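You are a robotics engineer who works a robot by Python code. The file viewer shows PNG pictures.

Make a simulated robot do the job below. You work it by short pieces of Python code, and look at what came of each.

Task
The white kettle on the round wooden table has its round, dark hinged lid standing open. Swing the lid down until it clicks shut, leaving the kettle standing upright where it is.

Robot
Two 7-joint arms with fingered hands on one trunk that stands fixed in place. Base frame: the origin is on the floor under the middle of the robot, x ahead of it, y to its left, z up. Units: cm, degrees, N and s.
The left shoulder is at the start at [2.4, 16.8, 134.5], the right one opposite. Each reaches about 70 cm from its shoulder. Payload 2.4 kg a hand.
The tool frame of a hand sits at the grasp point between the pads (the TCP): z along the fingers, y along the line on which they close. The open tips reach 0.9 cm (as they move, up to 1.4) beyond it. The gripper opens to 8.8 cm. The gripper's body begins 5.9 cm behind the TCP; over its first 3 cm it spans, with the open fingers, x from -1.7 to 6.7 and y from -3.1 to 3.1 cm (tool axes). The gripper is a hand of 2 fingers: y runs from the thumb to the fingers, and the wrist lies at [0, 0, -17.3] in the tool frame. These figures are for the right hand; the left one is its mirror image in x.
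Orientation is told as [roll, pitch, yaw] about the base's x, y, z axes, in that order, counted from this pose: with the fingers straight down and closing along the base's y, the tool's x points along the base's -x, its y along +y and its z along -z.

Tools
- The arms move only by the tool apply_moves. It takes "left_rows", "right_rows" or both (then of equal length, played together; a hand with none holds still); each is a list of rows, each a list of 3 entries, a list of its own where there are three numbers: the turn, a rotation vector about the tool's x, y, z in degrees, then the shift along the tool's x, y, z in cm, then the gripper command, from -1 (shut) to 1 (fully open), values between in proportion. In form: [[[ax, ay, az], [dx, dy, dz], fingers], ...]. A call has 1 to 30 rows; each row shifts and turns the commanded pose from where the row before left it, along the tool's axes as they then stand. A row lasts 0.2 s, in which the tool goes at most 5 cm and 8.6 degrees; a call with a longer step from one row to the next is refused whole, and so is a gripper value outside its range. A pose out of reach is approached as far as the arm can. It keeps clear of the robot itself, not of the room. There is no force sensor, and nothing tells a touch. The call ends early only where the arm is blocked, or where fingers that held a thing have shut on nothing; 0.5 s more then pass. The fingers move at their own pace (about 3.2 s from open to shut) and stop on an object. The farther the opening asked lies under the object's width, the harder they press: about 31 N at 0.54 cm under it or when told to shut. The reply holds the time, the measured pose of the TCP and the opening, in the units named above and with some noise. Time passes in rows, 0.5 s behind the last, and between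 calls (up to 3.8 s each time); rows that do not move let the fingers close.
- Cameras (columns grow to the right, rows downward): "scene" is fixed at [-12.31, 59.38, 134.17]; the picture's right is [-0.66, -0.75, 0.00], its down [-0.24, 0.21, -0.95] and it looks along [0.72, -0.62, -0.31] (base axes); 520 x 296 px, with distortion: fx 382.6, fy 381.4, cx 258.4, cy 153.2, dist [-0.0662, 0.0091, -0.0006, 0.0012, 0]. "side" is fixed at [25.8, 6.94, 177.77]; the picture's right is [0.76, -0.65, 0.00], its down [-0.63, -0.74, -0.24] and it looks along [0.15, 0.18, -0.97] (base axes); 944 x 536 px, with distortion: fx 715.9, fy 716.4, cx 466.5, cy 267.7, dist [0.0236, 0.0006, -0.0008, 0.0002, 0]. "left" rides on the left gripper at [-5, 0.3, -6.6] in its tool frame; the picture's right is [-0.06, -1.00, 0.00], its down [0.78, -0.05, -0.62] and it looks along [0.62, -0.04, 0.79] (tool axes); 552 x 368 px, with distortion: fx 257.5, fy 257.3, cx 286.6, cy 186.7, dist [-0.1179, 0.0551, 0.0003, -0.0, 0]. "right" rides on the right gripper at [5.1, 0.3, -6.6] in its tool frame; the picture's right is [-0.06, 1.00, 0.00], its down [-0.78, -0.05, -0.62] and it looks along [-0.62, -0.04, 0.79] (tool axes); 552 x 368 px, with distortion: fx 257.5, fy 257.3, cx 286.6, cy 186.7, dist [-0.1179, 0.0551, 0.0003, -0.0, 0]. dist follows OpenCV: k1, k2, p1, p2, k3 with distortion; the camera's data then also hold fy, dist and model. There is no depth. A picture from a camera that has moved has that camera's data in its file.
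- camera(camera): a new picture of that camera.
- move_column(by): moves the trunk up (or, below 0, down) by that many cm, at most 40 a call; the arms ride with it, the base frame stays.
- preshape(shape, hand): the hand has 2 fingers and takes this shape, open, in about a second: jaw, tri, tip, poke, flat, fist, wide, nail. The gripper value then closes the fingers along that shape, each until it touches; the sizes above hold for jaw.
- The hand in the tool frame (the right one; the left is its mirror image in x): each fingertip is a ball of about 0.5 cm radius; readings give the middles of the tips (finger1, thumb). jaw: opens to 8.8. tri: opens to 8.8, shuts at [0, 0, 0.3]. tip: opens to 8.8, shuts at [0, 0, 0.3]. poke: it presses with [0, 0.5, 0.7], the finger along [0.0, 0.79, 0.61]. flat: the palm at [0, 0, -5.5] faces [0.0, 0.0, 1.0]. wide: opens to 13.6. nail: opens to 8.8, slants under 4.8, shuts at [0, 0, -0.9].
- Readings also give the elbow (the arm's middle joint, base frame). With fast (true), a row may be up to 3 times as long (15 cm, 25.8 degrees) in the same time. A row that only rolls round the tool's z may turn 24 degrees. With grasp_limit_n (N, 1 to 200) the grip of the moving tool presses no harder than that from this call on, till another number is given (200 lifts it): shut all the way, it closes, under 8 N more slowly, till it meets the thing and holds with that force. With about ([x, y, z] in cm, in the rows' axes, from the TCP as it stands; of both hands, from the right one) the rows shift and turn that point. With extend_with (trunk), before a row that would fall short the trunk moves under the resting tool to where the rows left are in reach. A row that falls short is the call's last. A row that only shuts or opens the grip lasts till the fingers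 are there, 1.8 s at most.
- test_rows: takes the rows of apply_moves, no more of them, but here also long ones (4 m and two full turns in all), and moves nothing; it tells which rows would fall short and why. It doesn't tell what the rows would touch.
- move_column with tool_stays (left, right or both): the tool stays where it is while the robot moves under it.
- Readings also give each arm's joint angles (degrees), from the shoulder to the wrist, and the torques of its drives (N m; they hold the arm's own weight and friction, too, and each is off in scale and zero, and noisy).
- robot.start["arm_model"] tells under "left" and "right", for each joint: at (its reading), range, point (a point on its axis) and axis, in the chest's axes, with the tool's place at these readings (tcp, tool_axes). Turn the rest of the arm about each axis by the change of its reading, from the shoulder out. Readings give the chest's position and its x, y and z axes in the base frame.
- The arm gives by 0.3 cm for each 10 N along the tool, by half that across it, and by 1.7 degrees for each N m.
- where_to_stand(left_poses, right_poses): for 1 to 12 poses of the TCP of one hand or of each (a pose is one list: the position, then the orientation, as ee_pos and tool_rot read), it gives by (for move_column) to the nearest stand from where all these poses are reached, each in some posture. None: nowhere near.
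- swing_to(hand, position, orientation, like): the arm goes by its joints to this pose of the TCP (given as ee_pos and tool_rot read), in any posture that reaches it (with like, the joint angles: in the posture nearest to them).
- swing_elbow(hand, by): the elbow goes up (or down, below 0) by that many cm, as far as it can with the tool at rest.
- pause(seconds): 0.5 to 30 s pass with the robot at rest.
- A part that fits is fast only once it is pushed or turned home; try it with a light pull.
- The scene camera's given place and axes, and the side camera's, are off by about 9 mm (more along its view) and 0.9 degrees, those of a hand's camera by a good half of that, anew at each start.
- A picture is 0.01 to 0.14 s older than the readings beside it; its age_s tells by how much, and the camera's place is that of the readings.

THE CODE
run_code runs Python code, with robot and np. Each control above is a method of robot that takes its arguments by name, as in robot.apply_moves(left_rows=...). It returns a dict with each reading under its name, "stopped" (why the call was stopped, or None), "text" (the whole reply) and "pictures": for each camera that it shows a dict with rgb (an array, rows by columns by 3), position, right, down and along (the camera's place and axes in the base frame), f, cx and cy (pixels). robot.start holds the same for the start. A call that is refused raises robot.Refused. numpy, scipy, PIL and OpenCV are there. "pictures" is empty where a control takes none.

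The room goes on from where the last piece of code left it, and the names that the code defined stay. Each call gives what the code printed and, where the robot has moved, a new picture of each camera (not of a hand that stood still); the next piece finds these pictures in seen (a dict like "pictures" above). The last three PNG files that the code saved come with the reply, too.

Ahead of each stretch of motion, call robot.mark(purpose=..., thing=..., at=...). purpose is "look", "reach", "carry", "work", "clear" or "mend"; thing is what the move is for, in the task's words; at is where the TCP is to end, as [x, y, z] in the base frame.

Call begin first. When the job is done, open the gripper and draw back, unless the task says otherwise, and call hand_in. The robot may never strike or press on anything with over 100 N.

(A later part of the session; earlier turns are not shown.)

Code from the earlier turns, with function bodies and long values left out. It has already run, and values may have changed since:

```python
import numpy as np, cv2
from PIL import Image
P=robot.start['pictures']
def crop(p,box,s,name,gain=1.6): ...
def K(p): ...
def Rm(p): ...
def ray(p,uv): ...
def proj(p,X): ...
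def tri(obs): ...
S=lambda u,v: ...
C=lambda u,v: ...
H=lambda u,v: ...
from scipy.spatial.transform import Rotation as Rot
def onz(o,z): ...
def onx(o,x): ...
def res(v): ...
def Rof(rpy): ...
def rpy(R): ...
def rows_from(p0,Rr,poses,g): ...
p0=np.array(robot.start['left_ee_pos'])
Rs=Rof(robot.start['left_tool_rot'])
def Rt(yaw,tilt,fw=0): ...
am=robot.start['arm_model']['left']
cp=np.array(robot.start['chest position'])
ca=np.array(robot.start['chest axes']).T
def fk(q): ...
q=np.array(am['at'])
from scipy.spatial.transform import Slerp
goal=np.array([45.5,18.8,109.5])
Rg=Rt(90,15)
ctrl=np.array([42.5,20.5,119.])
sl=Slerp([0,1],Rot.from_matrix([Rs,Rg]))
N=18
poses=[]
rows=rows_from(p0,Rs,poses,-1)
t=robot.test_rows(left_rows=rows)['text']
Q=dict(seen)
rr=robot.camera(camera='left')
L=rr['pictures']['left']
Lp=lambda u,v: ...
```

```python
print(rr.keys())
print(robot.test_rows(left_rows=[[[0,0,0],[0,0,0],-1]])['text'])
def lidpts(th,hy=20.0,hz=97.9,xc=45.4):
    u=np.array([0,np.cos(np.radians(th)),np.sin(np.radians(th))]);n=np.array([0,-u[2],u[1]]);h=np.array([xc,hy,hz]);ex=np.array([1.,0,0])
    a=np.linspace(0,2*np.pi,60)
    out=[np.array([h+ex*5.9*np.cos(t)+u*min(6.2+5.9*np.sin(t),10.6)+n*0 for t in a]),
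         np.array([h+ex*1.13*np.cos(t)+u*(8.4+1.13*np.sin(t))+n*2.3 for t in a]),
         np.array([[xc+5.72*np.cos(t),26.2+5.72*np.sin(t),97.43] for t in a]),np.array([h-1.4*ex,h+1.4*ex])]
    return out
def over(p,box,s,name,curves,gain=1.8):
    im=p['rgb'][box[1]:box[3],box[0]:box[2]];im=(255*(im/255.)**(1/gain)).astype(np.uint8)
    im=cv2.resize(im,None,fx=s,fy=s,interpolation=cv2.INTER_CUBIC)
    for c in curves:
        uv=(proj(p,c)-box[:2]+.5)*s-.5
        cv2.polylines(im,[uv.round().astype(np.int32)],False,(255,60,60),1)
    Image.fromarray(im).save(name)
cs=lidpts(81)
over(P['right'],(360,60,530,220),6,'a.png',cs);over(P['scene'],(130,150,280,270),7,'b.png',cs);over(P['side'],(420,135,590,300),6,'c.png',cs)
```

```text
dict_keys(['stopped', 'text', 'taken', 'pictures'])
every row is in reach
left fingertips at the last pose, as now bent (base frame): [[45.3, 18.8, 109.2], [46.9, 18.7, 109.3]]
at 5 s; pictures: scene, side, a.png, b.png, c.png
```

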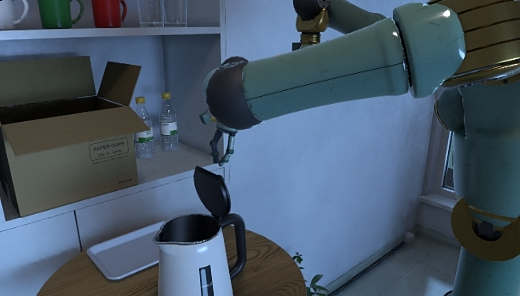

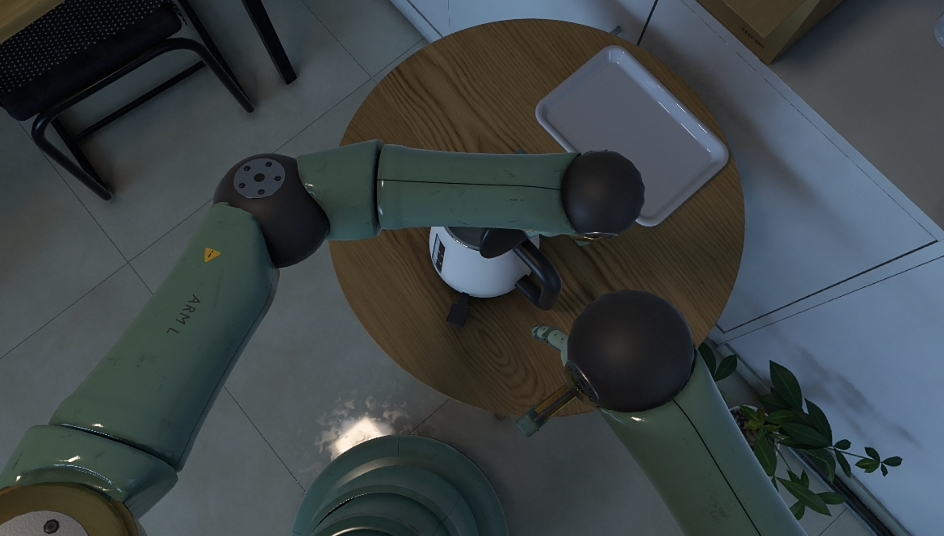

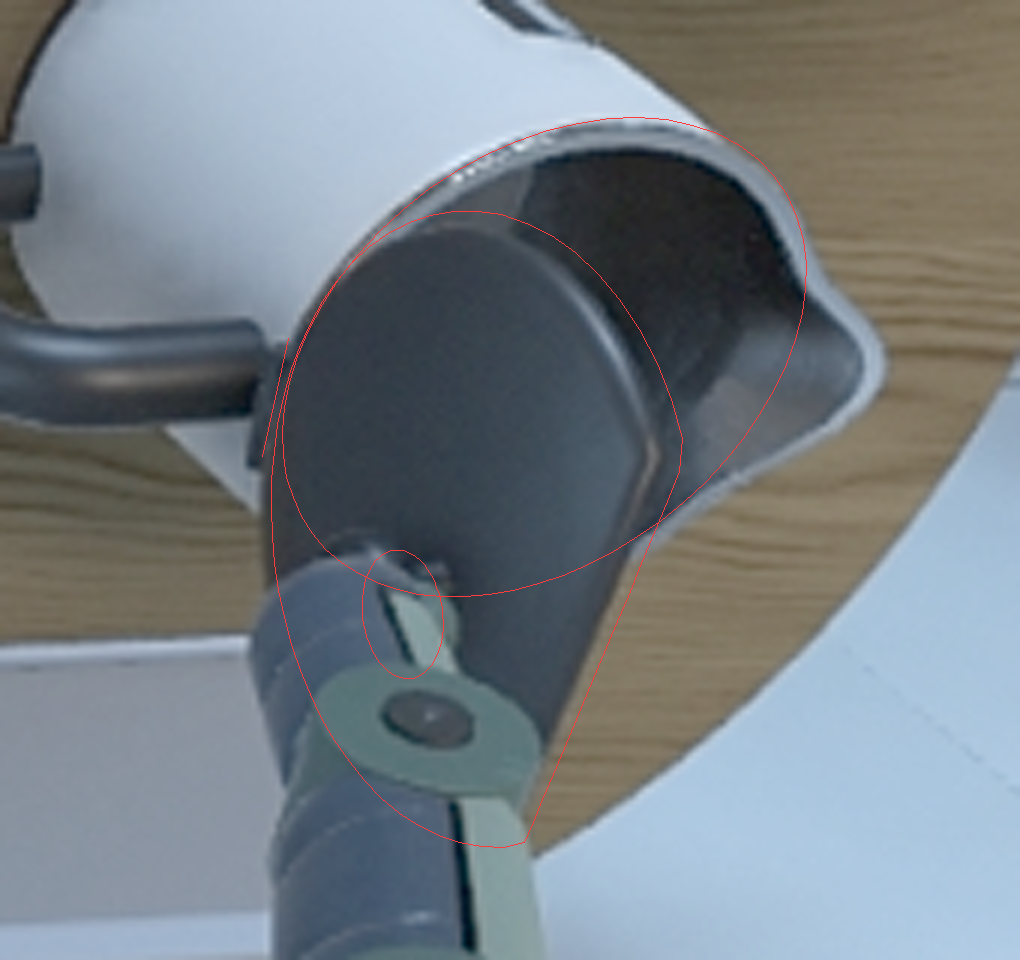

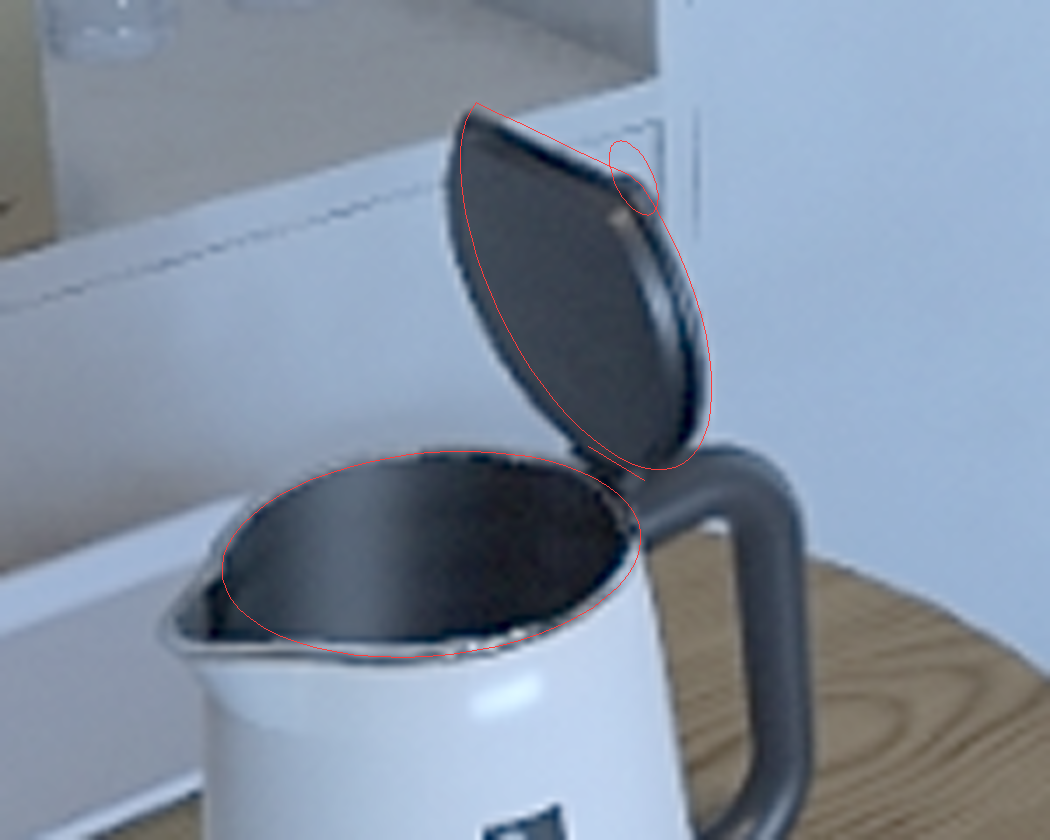

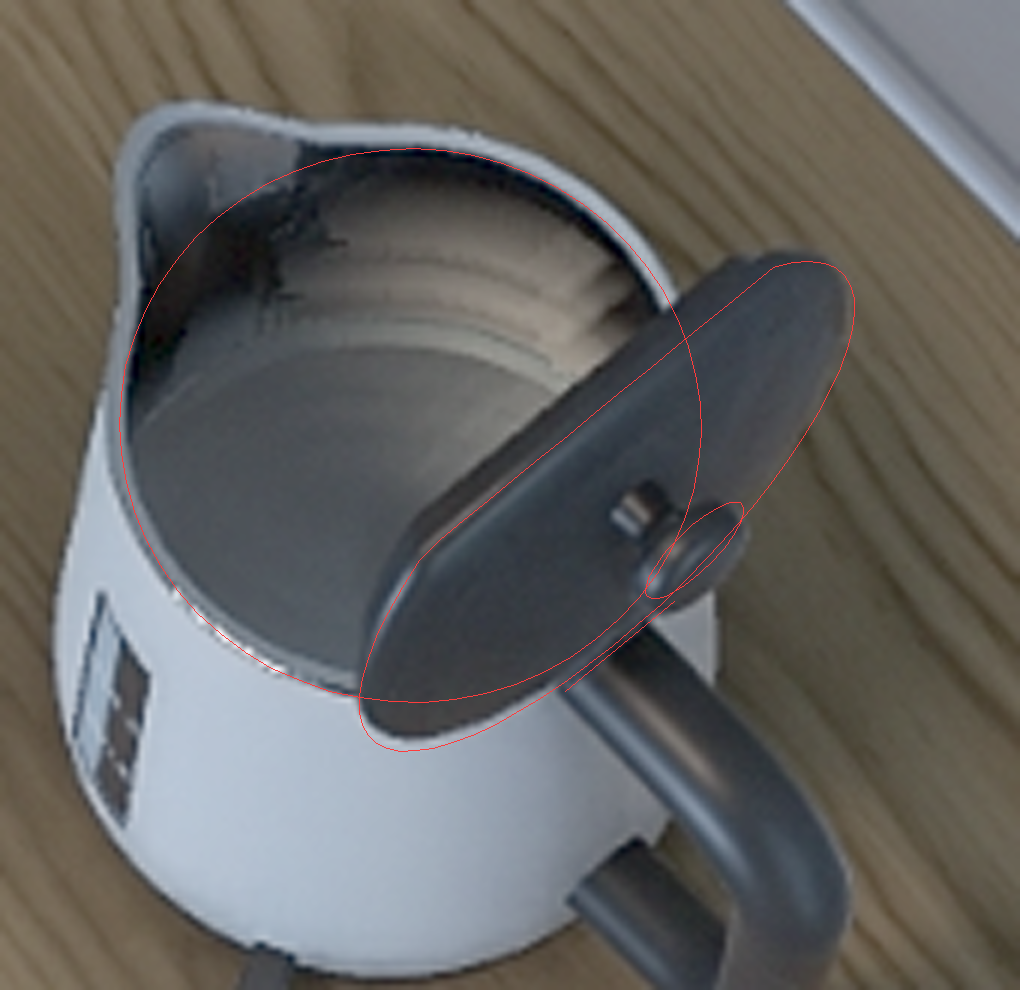

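```python
print(proj(L,[[45.3,18.8,109.2],[46.9,18.7,109.3]]),proj(Q['scene'],[[45.35,18.85,109.1]]),onz(Lp(285,152),106))
hy,hz,xc=20.0,97.7,45.4
def arc(th,tilt,rad=8.5,off=1.35):
    t=np.radians(th);u=np.array([0,np.cos(t),np.sin(t)]);n=np.array([0,-u[2],u[1]]);R=Rt(90,tilt)
    return np.array([xc,hy,hz])+rad*u+off*n-0.33*R[:,2],R
g=-0.15
a0=arc(85,15)[0]
poses=[(goal+(a0-goal)*s,Rg) for s in (.04,.09,.16,.26,.45,.72,1.)]
for th in np.linspace(80,12,14):
    poses.append(arc(th,15*(th-12)/68))
rows=rows_from(goal,Rg,poses,g)
t=robot.test_rows(left_rows=rows)['text'];print(t)
if 'every row' in t:
    robot.mark(purpose='work',thing='kettle lid',at=poses[-1][0].round(2).tolist())
    r=robot.apply_moves(left_rows=rows);print(r['text']);cur=poses[-1];print(cur[0])
```

```text
[[283.5796772  173.31630124]
 [331.37491152 179.53985725]] [[220.53895994 162.63818023]] [ 45.3928872   18.62723128 106.        ]
every row is in reach
left fingertips at the last pose, as now bent (base frame): [[45.2, 27.9, 100.8], [46.8, 27.9, 100.9]]
clock: 10.0
left_ee_pos: [45.41, 28.01, 101.13]
left_tool_rot: [0.0, -0.3, 90.0]
left_gripper_width: 3.65
left_shape: jaw
left_fingertips: [[0.02, 2.41, 0.39], [-0.01, -2.36, 0.24]]
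left_joint angles: [59.3, 43.6, -68.3, 66.0, -110.5, 79.9, 19.8]
left_joint torques: [9.34, 2.99, 3.38, 1.49, 0.04, 0.14, 0.02]
left_elbow: [20.88, 33.69, 124.1]
right_ee_pos: [35.51, 4.91, 122.1]
right_tool_rot: [-0.1, 0.0, 0.0]
right_gripper_width: 8.81
right_shape: jaw
right_fingertips: [[0.01, 4.86, 0.43], [0.0, -4.94, 0.33]]
right_joint angles: [85.0, 9.5, -72.1, 94.2, 85.2, -107.3, -6.9]
right_joint torques: [9.22, -0.04, 3.6, 0.65, -0.03, -0.05, 0.08]
right_elbow: [29.63, -18.48, 132.58]
left joints allow a turn about the tool's z of: [190.0, -160.0]
trunk travel left (down, up): [-57.3, 27.6]
chest position: [0.94, 0.11, 134.25]
chest axes: [[0.9998, 0.0, -0.0188], [0.0, 1.0, -0.0012], [0.0188, 0.0012, 0.9998]]
[ 45.4         28.03357382 101.11774863]
at 10 s; pictures: scene, left, side
```

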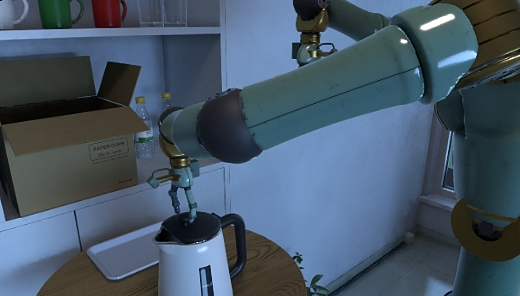

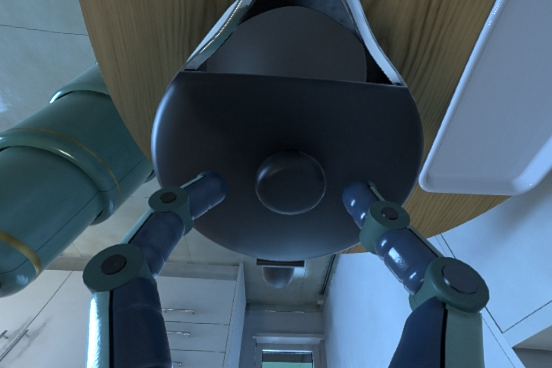

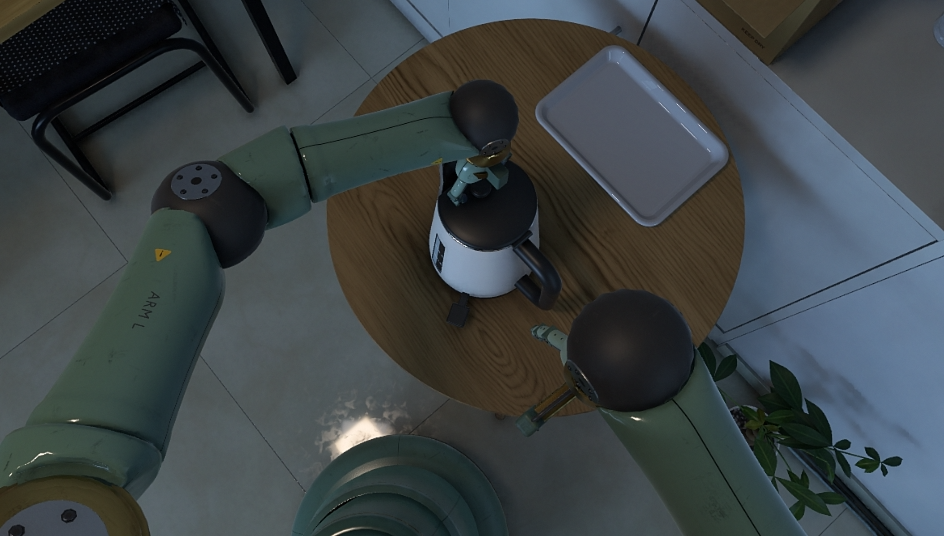

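```python
Q2=dict(seen)
def avg(cam,n=6):
    ps=[robot.camera(camera=cam)['pictures'][cam] for _ in range(n)]
    p=dict(ps[-1]);p['rgb']=np.mean([q['rgb'] for q in ps],0);return p
L2=avg('left');C2=avg('scene');S2=avg('side')
crop(L2,(130,0,450,300),3.5,'a.png',2);crop(C2,(140,190,250,265),10,'b.png',2)
print('near corner',tri([(L2,(180,70)),(C2,(186,243))]))
for z in(97.5,98,98.5,99,99.5):
    a,b=onz((L2,(180,70)),z),onz((L2,(408,87)),z)
    c,d=onz((L2,(153,150)),z),onz((L2,(422,160)),z)
    print(z,a.round(2),b.round(2),np.linalg.norm(a-b).round(2),c.round(2),d.round(2),np.linalg.norm(c-d).round(2))
```

```text
near corner (array([41.12, 30.16, 97.49]), [0.18, 0.18])
97.5 [41.2  30.34 97.5 ] [50.12 30.24 97.5 ] 8.92 [39.27 26.72 97.5 ] [51.98 26.93 97.5 ] 12.71
98 [41.39 30.46 98.  ] [49.88 30.37 98.  ] 8.49 [39.56 27.03 98.  ] [51.64 27.22 98.  ] 12.09
98.5 [41.59 30.59 98.5 ] [49.64 30.5  98.5 ] 8.05 [39.84 27.33 98.5 ] [51.31 27.52 98.5 ] 11.46
99 [41.78 30.71 99.  ] [49.39 30.63 99.  ] 7.61 [40.13 27.63 99.  ] [50.97 27.81 99.  ] 10.84
99.5 [41.97 30.84 99.5 ] [49.15 30.76 99.5 ] 7.17 [40.42 27.93 99.5 ] [50.63 28.1  99.5 ] 10.22
at 10 s; pictures: a.png, b.png
```

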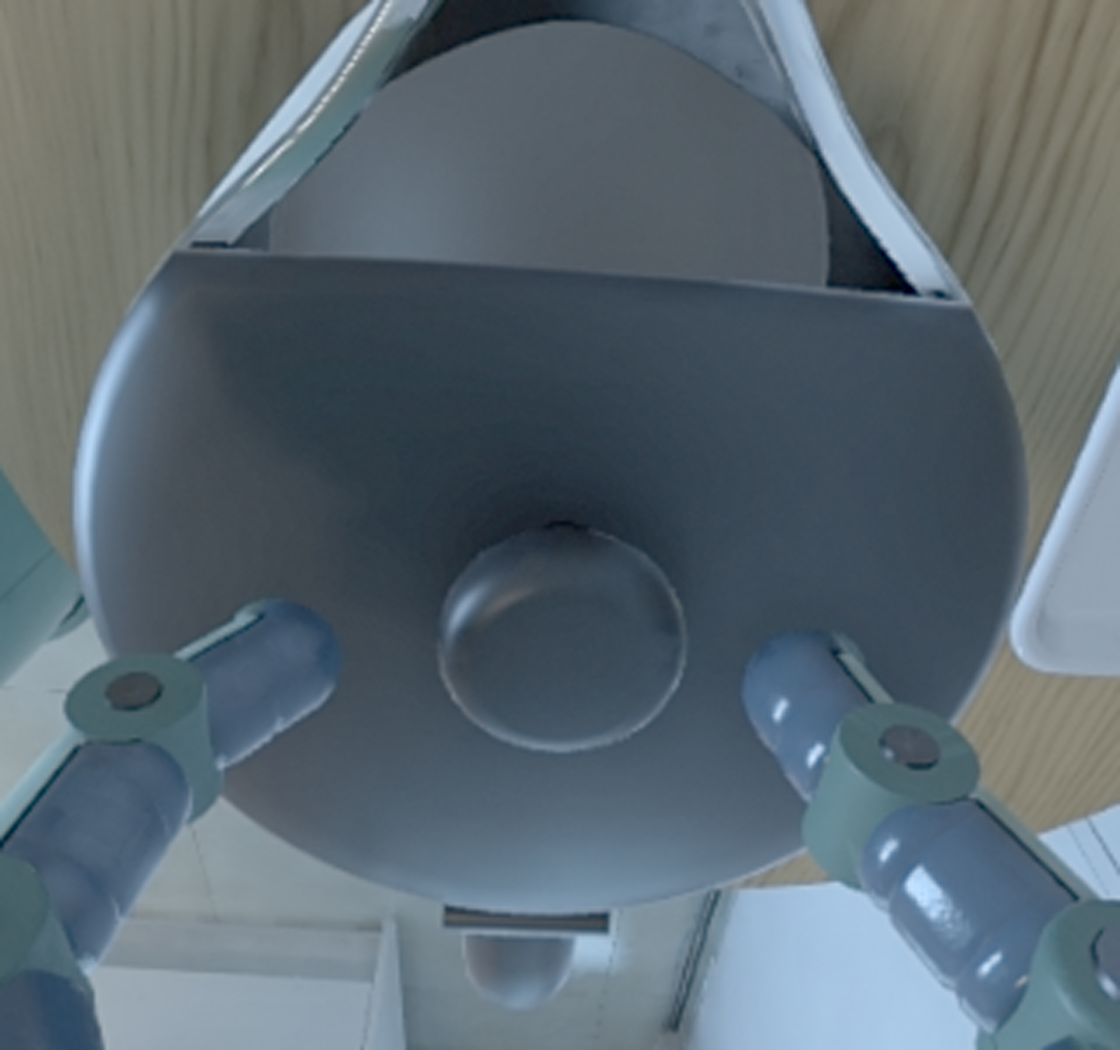

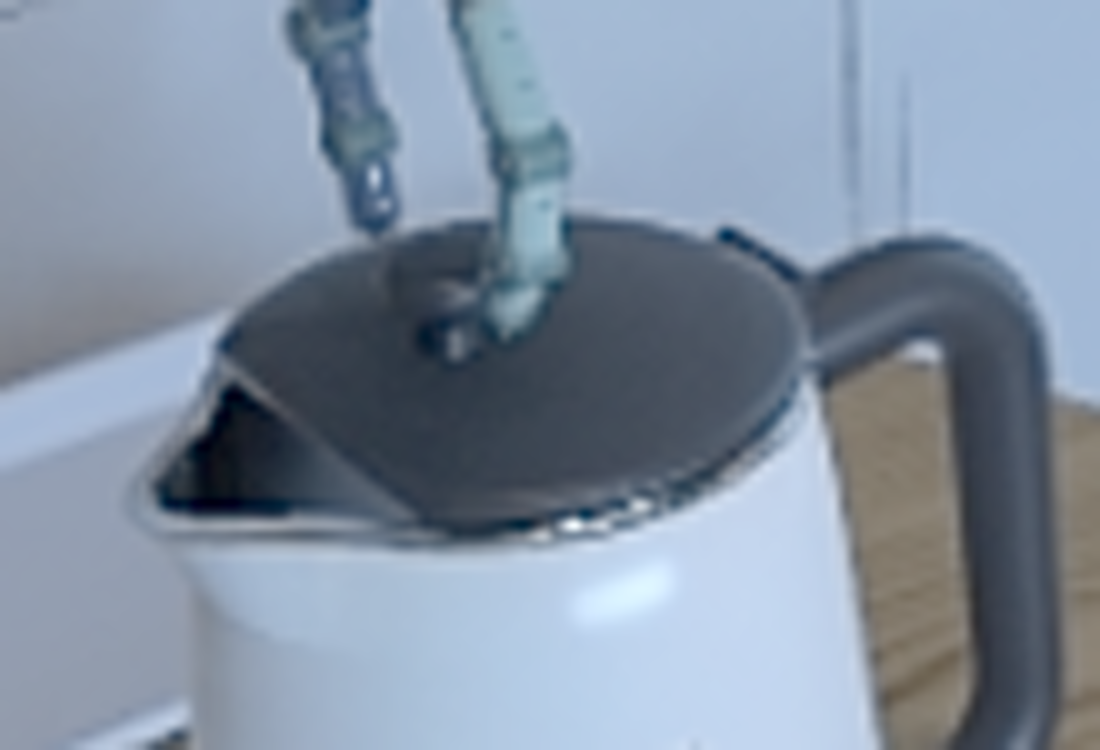

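```python
Rv=Rt(90,0)
poses=[(np.array([45.4,y,z]),Rv) for y,z in [(28.15,100.6),(28.25,100.1),(28.3,99.75),(28.3,99.45),(28.3,99.25),(28.3,99.1)]]
robot.mark(purpose='work',thing='kettle lid',at=poses[-1][0].tolist())
r=robot.apply_moves(left_rows=rows_from(*cur,poses,g));print(r['text']);cur=poses[-1]
L3=avg('left');C3=avg('scene')
crop(L3,(110,0,470,300),3,'a.png',2);crop(C3,(140,190,250,265),10,'b.png',2)
```

```text
clock: 11.5
left_ee_pos: [45.25, 28.2, 99.41]
left_tool_rot: [-0.1, -0.2, 89.9]
left_gripper_width: 3.7
left_shape: jaw
left_fingertips: [[0.02, 2.41, 0.39], [-0.01, -2.36, 0.24]]
left_joint angles: [57.8, 42.3, -68.6, 63.0, -110.9, 77.3, 18.4]
left_joint torques: [7.17, 1.57, 2.19, 1.05, 0.1, 0.0, -0.03]
left_elbow: [21.24, 32.91, 123.12]
right_ee_pos: [35.47, 4.9, 122.12]
right_tool_rot: [-0.1, 0.0, 0.0]
right_gripper_width: 8.81
right_shape: jaw
right_fingertips: [[0.01, 4.86, 0.43], [0.0, -4.94, 0.33]]
right_joint angles: [85.0, 9.5, -72.1, 94.1, 85.1, -107.3, -7.0]
right_joint torques: [8.35, -0.42, 3.4, 0.31, -0.1, -0.04, -0.01]
right_elbow: [29.36, -18.8, 132.4]
left joints allow a turn about the tool's z of: [190.0, -160.0]
trunk travel left (down, up): [-57.3, 27.6]
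chest position: [0.85, 0.1, 134.36]
chest axes: [[0.9998, 0.0, -0.0183], [-0.0001, 1.0, -0.0011], [0.0183, 0.0011, 0.9998]]
at 11 s; pictures: scene, left, side, a.png, b.png
```

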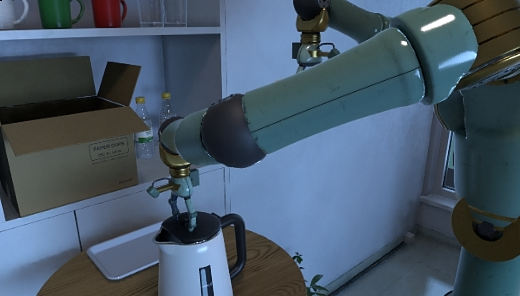

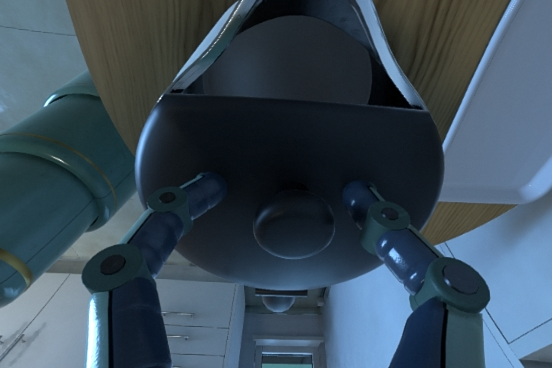

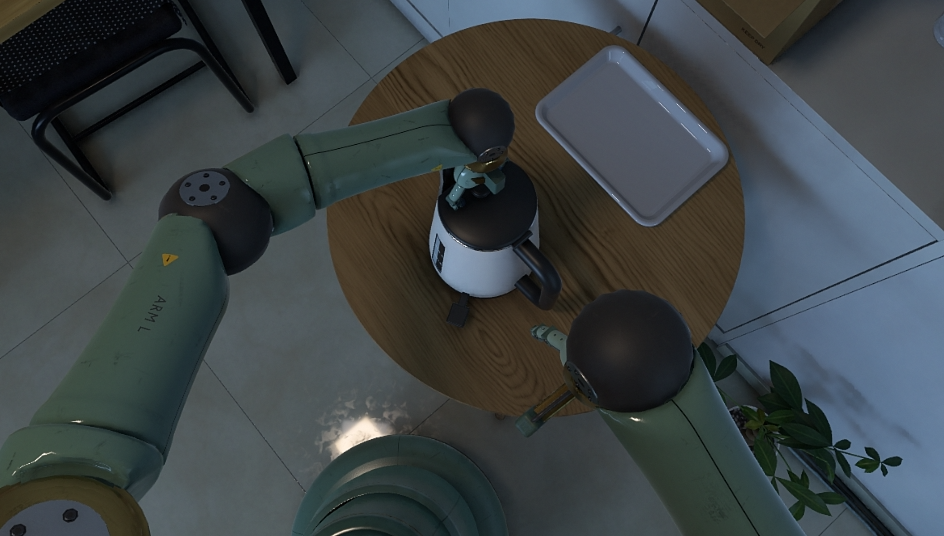

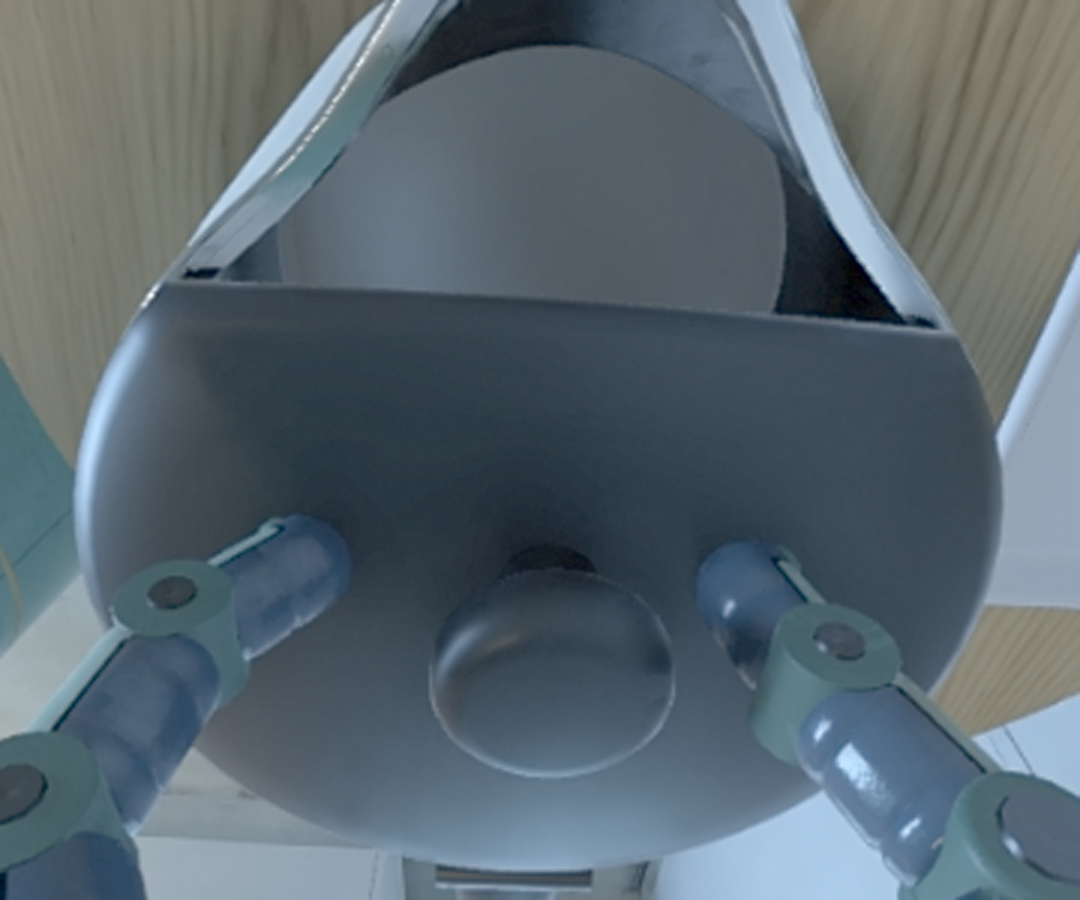

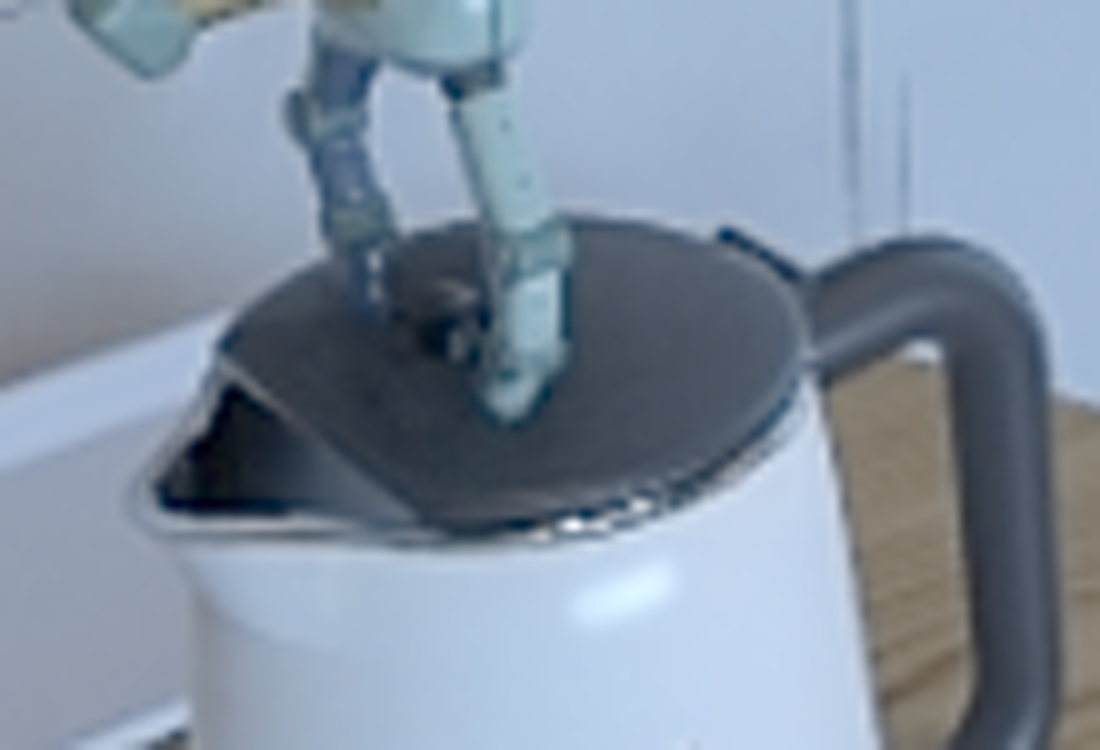

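```python
poses=[(np.array([45.4,28.3,z]),Rv) for z in (98.9,98.72,98.6)]
robot.mark(purpose='work',thing='kettle lid',at=poses[-1][0].tolist())
r=robot.apply_moves(left_rows=rows_from(*cur,poses,g));print(r['text']);cur=poses[-1]
L4=avg('left');C4=avg('scene')
crop(L4,(110,0,470,300),3,'a.png',2);crop(C4,(140,190,250,265),10,'b.png',2)
for c in (C2,C3,C4): print(c['rgb'][228:240,172].mean(1).round(0),c['rgb'][236:248,188].mean(1).round(0))
```

```text
clock: 12.2
left_ee_pos: [45.36, 28.16, 99.32]
left_tool_rot: [-0.2, -0.2, 89.9]
left_gripper_width: 3.79
left_shape: jaw
left_fingertips: [[0.01, 2.47, 0.32], [0.03, -2.28, 0.22]]
left_joint angles: [57.9, 41.8, -68.6, 61.8, -110.9, 76.9, 17.7]
left_joint torques: [1.88, 1.79, 0.05, 0.11, 0.02, -0.2, -0.04]
left_elbow: [21.1, 32.67, 123.4]
right_ee_pos: [35.57, 4.74, 122.08]
right_tool_rot: [-0.1, 0.0, 0.0]
right_gripper_width: 8.81
right_shape: jaw
right_fingertips: [[0.01, 4.86, 0.43], [0.0, -4.94, 0.33]]
right_joint angles: [85.0, 9.4, -72.1, 93.7, 85.1, -107.2, -7.3]
right_joint torques: [8.9, -0.19, 3.07, 0.34, -0.01, -0.02, -0.02]
right_elbow: [29.36, -18.8, 132.4]
left joints allow a turn about the tool's z of: [190.0, -160.0]
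trunk travel left (down, up): [-57.3, 27.6]
chest position: [0.61, 0.1, 134.19]
chest axes: [[0.9999, 0.0001, -0.0172], [-0.0001, 1.0, -0.0006], [0.0172, 0.0006, 0.9999]]
[15. 16. 15. 15. 15. 15. 23. 28. 26. 26. 26. 26.] [ 18.  19.  18.  22.  23.  25.  13.  15.  64. 130. 164. 159.]
[14. 15. 13. 14. 14. 14. 23. 28. 26. 27. 27. 27.] [ 15.  16.  15.  19.  22.  25.  12.  15.  64. 130. 164. 160.]
[15. 15. 13. 14. 15. 14. 22. 28. 26. 26. 26. 26.] [ 16.  16.  16.  20.  23.  25.  13.  15.  64. 131. 164. 159.]
at 12 s; pictures: scene, side, a.png, b.png
```

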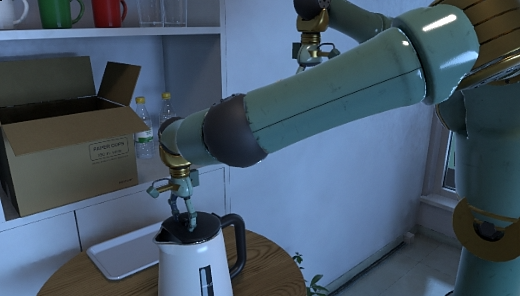

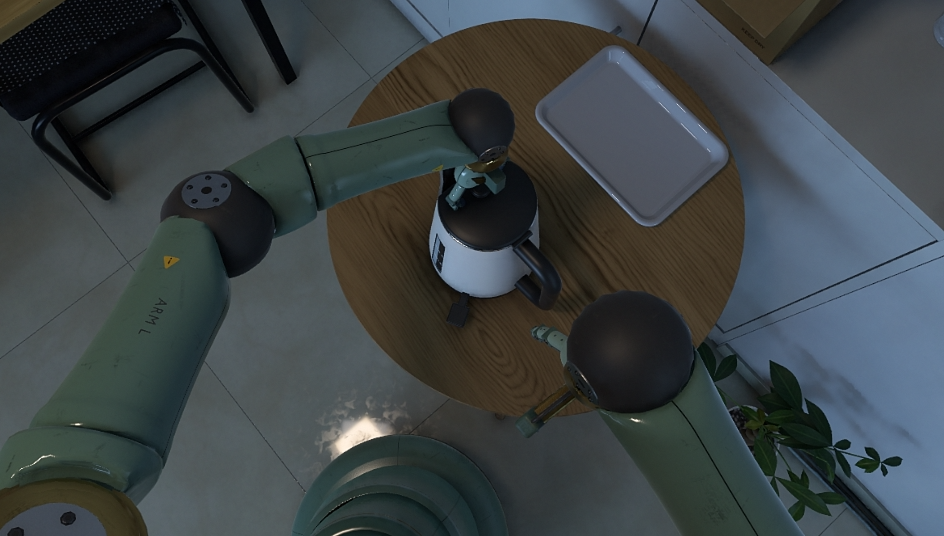

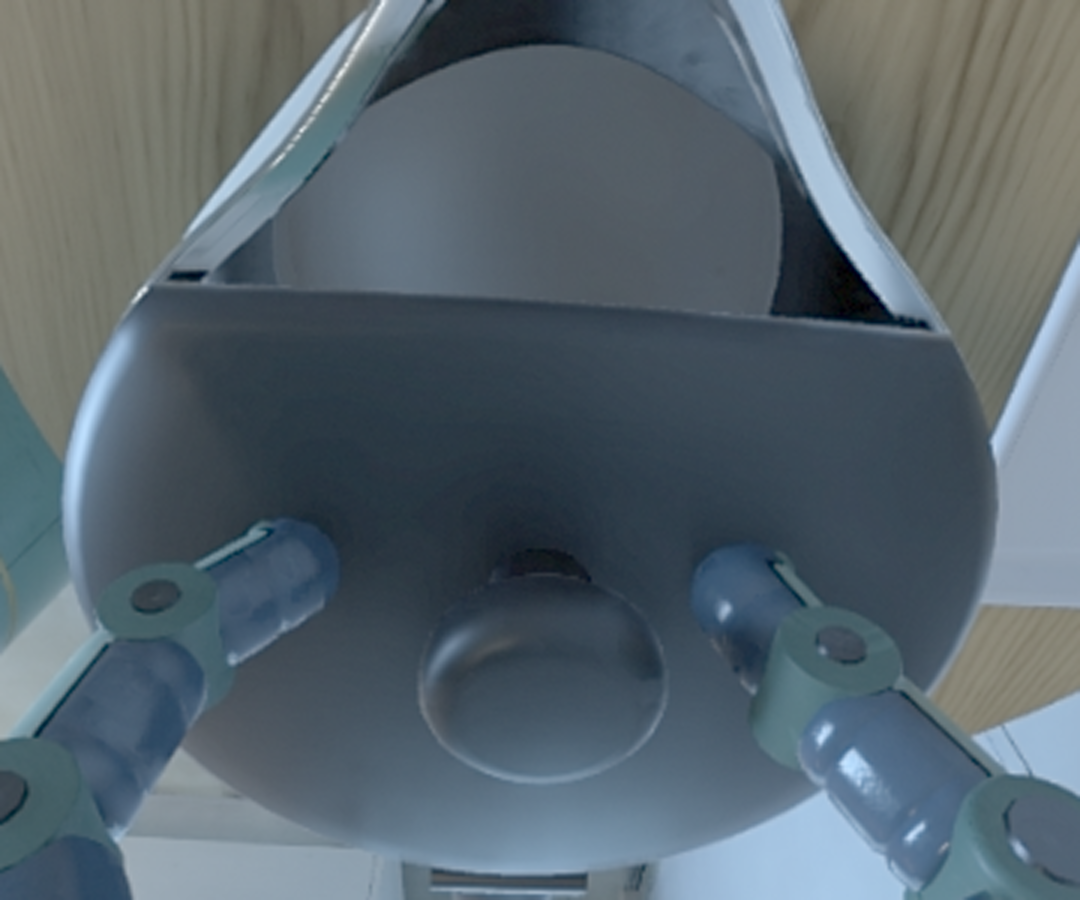

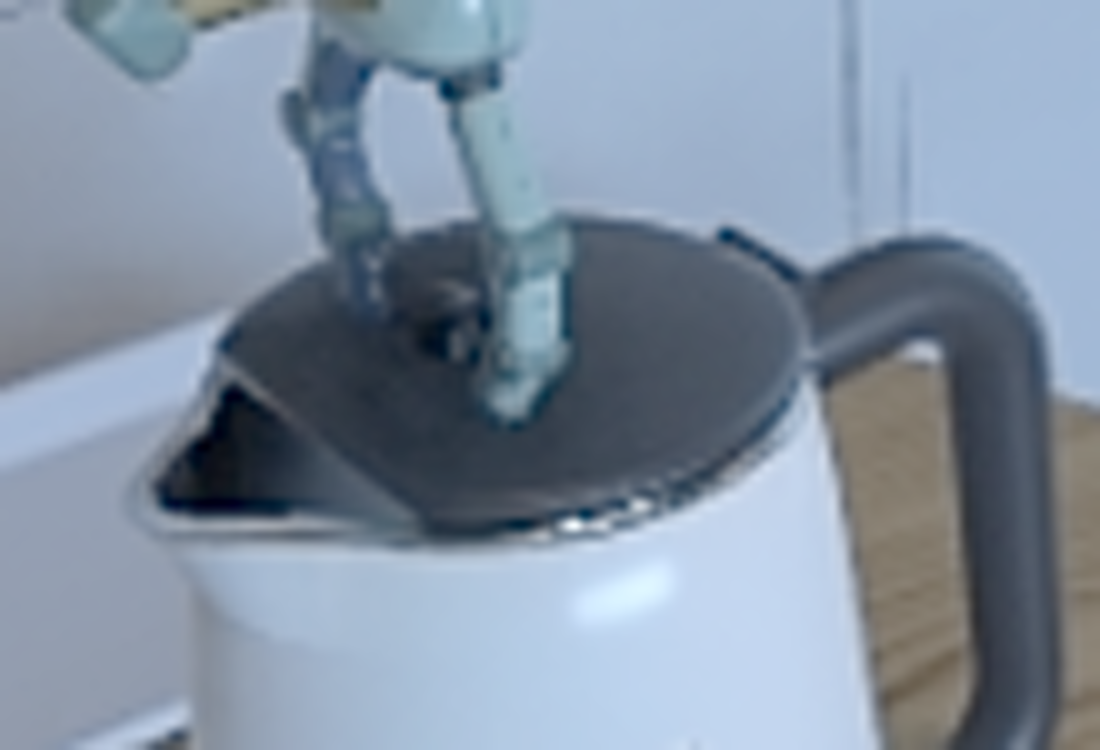

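```python
pp=[(45.4,28.3,99.6),(45.4,28.3,101.2),(45.3,28.4,103.4),(44.7,28.7,106),(43.4,29.4,108.8),(41.6,30.4,111.5),(39.6,31.5,113.8),(37.8,32.5,115.6),(36.6,33.2,116.6),(36,33.5,117)]
poses=[(np.array(q),Rv) for q in pp]
rows=rows_from(*cur,poses,[g,g]+[1]*8)
t=robot.test_rows(left_rows=rows)['text'];print(t)
if 'every row' in t:
    robot.mark(purpose='clear',thing='kettle lid',at=list(pp[-1]))
    r=robot.apply_moves(left_rows=rows);print(r['text'])
    C5=avg('scene');S5=avg('side')
    crop(C5,(140,190,250,265),10,'b.png',2);crop(S5,(410,135,590,335),5,'a.png')
    print(C5['rgb'][228:240,172].mean(1).round(0),C5['rgb'][236:248,188].mean(1).round(0))
```

```text
every row is in reach
left fingertips at the last pose, as now bent (base frame): [[33.4, 33.3, 116.8], [38.2, 33.3, 116.9]]
clock: 14.6
left_ee_pos: [35.72, 33.25, 117.21]
left_tool_rot: [0.0, -0.2, 89.9]
left_gripper_width: 8.76
left_shape: jaw
left_fingertips: [[0.06, 4.93, 0.22], [-0.02, -4.94, 0.29]]
left_joint angles: [66.0, 73.2, -59.1, 102.9, -95.7, 98.3, 27.2]
left_joint torques: [5.53, 3.09, 4.01, 0.64, -0.04, 0.09, 0.04]
left_elbow: [11.94, 42.17, 131.2]
right_ee_pos: [35.54, 4.85, 122.13]
right_tool_rot: [-0.1, 0.0, 0.0]
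right_gripper_width: 8.81
right_shape: jaw
right_fingertips: [[0.01, 4.86, 0.43], [0.0, -4.94, 0.33]]
right_joint angles: [85.0, 9.5, -72.0, 94.1, 85.1, -107.3, -7.1]
right_joint torques: [8.74, 0.1, 3.5, 0.74, -0.04, -0.03, 0.01]
right_elbow: [29.4, -18.83, 132.33]
left joints allow a turn about the tool's z of: [190.0, -140.0]
trunk travel left (down, up): [-57.3, 27.6]
chest position: [0.85, 0.36, 134.18]
chest axes: [[0.9998, 0.0, -0.0182], [0.0, 1.0, -0.0016], [0.0182, 0.0016, 0.9998]]
[18. 18. 18. 17. 16. 15. 22. 27. 27. 26. 26. 26.] [ 25.  24.  26.  38.  38.  28.  13.  29.  63. 135. 173. 168.]
at 15 s; pictures: scene, left, side, b.png, a.png
```

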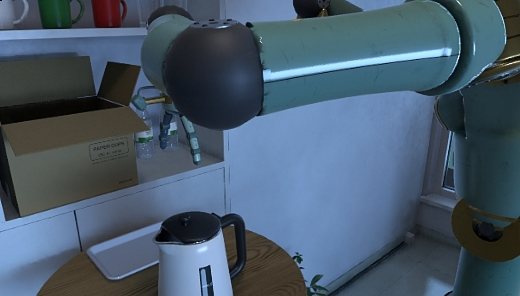

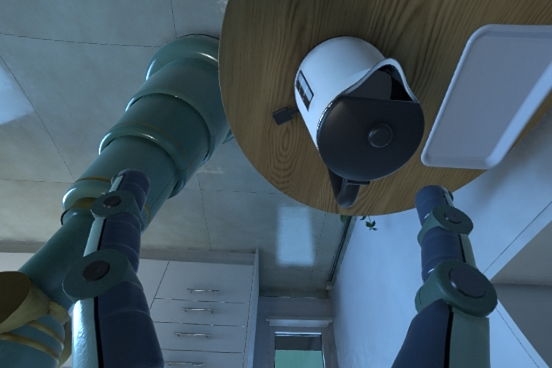

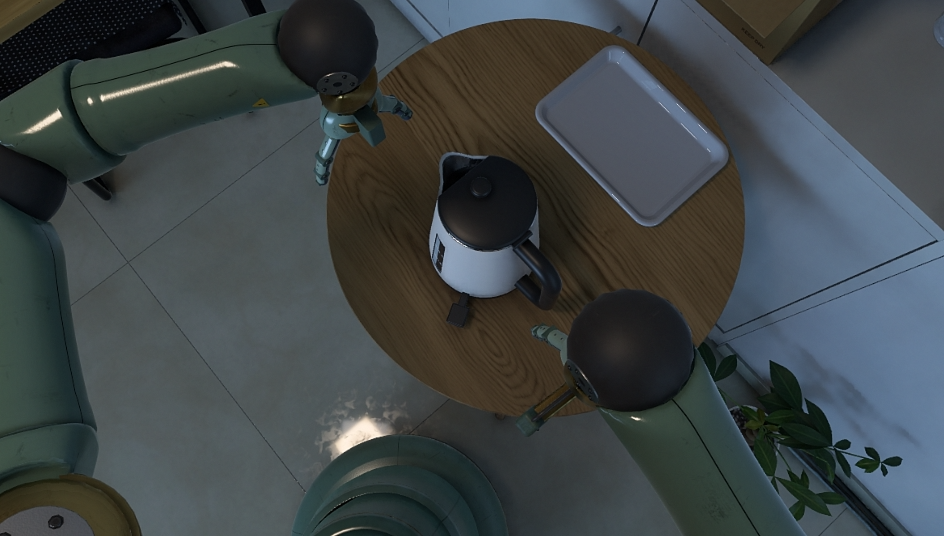

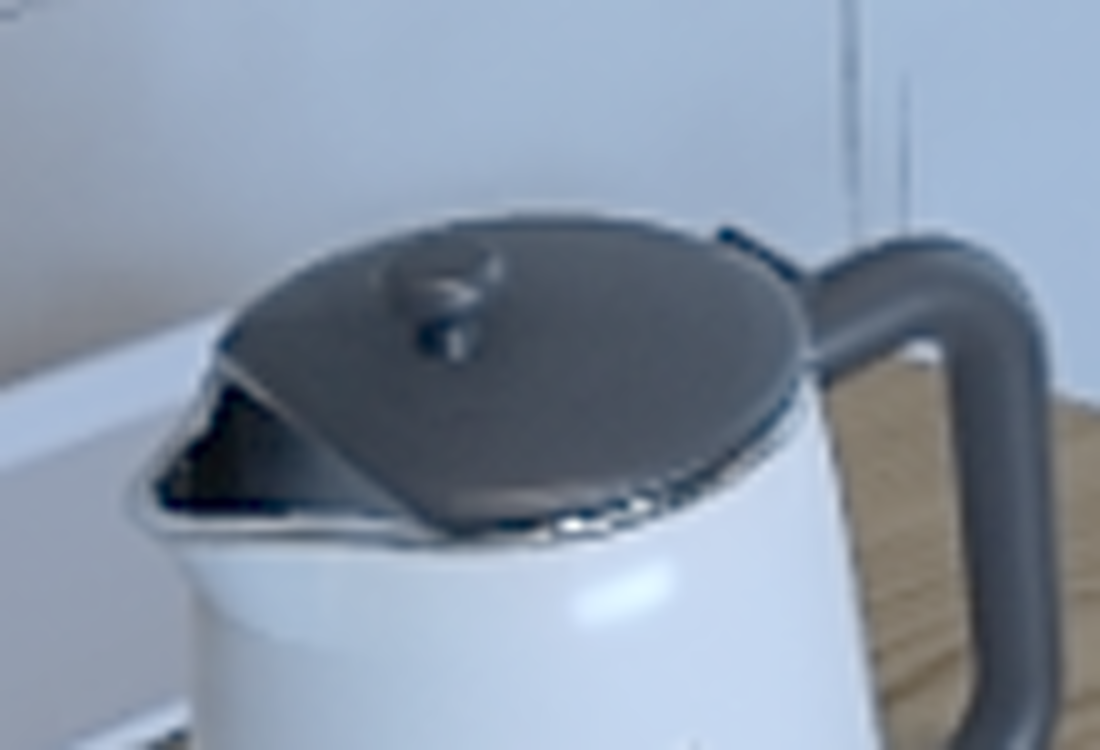

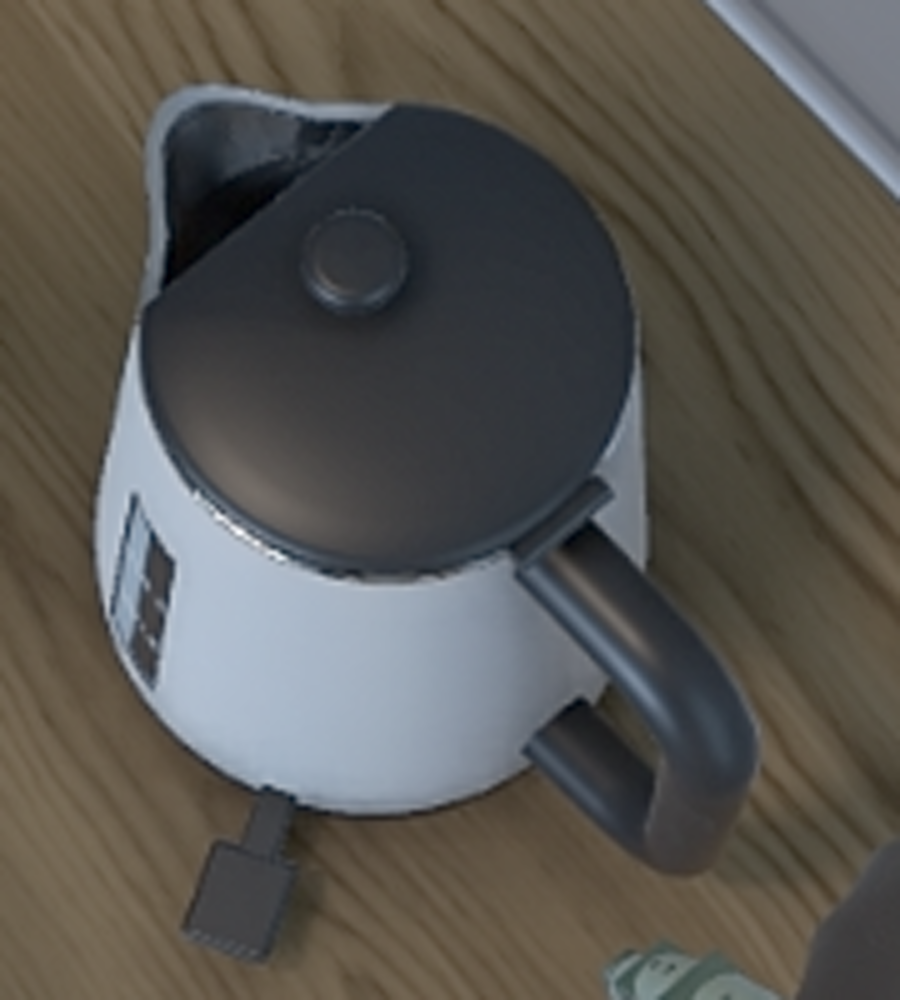

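Request:
hand_in()

```text
Handed in.
```

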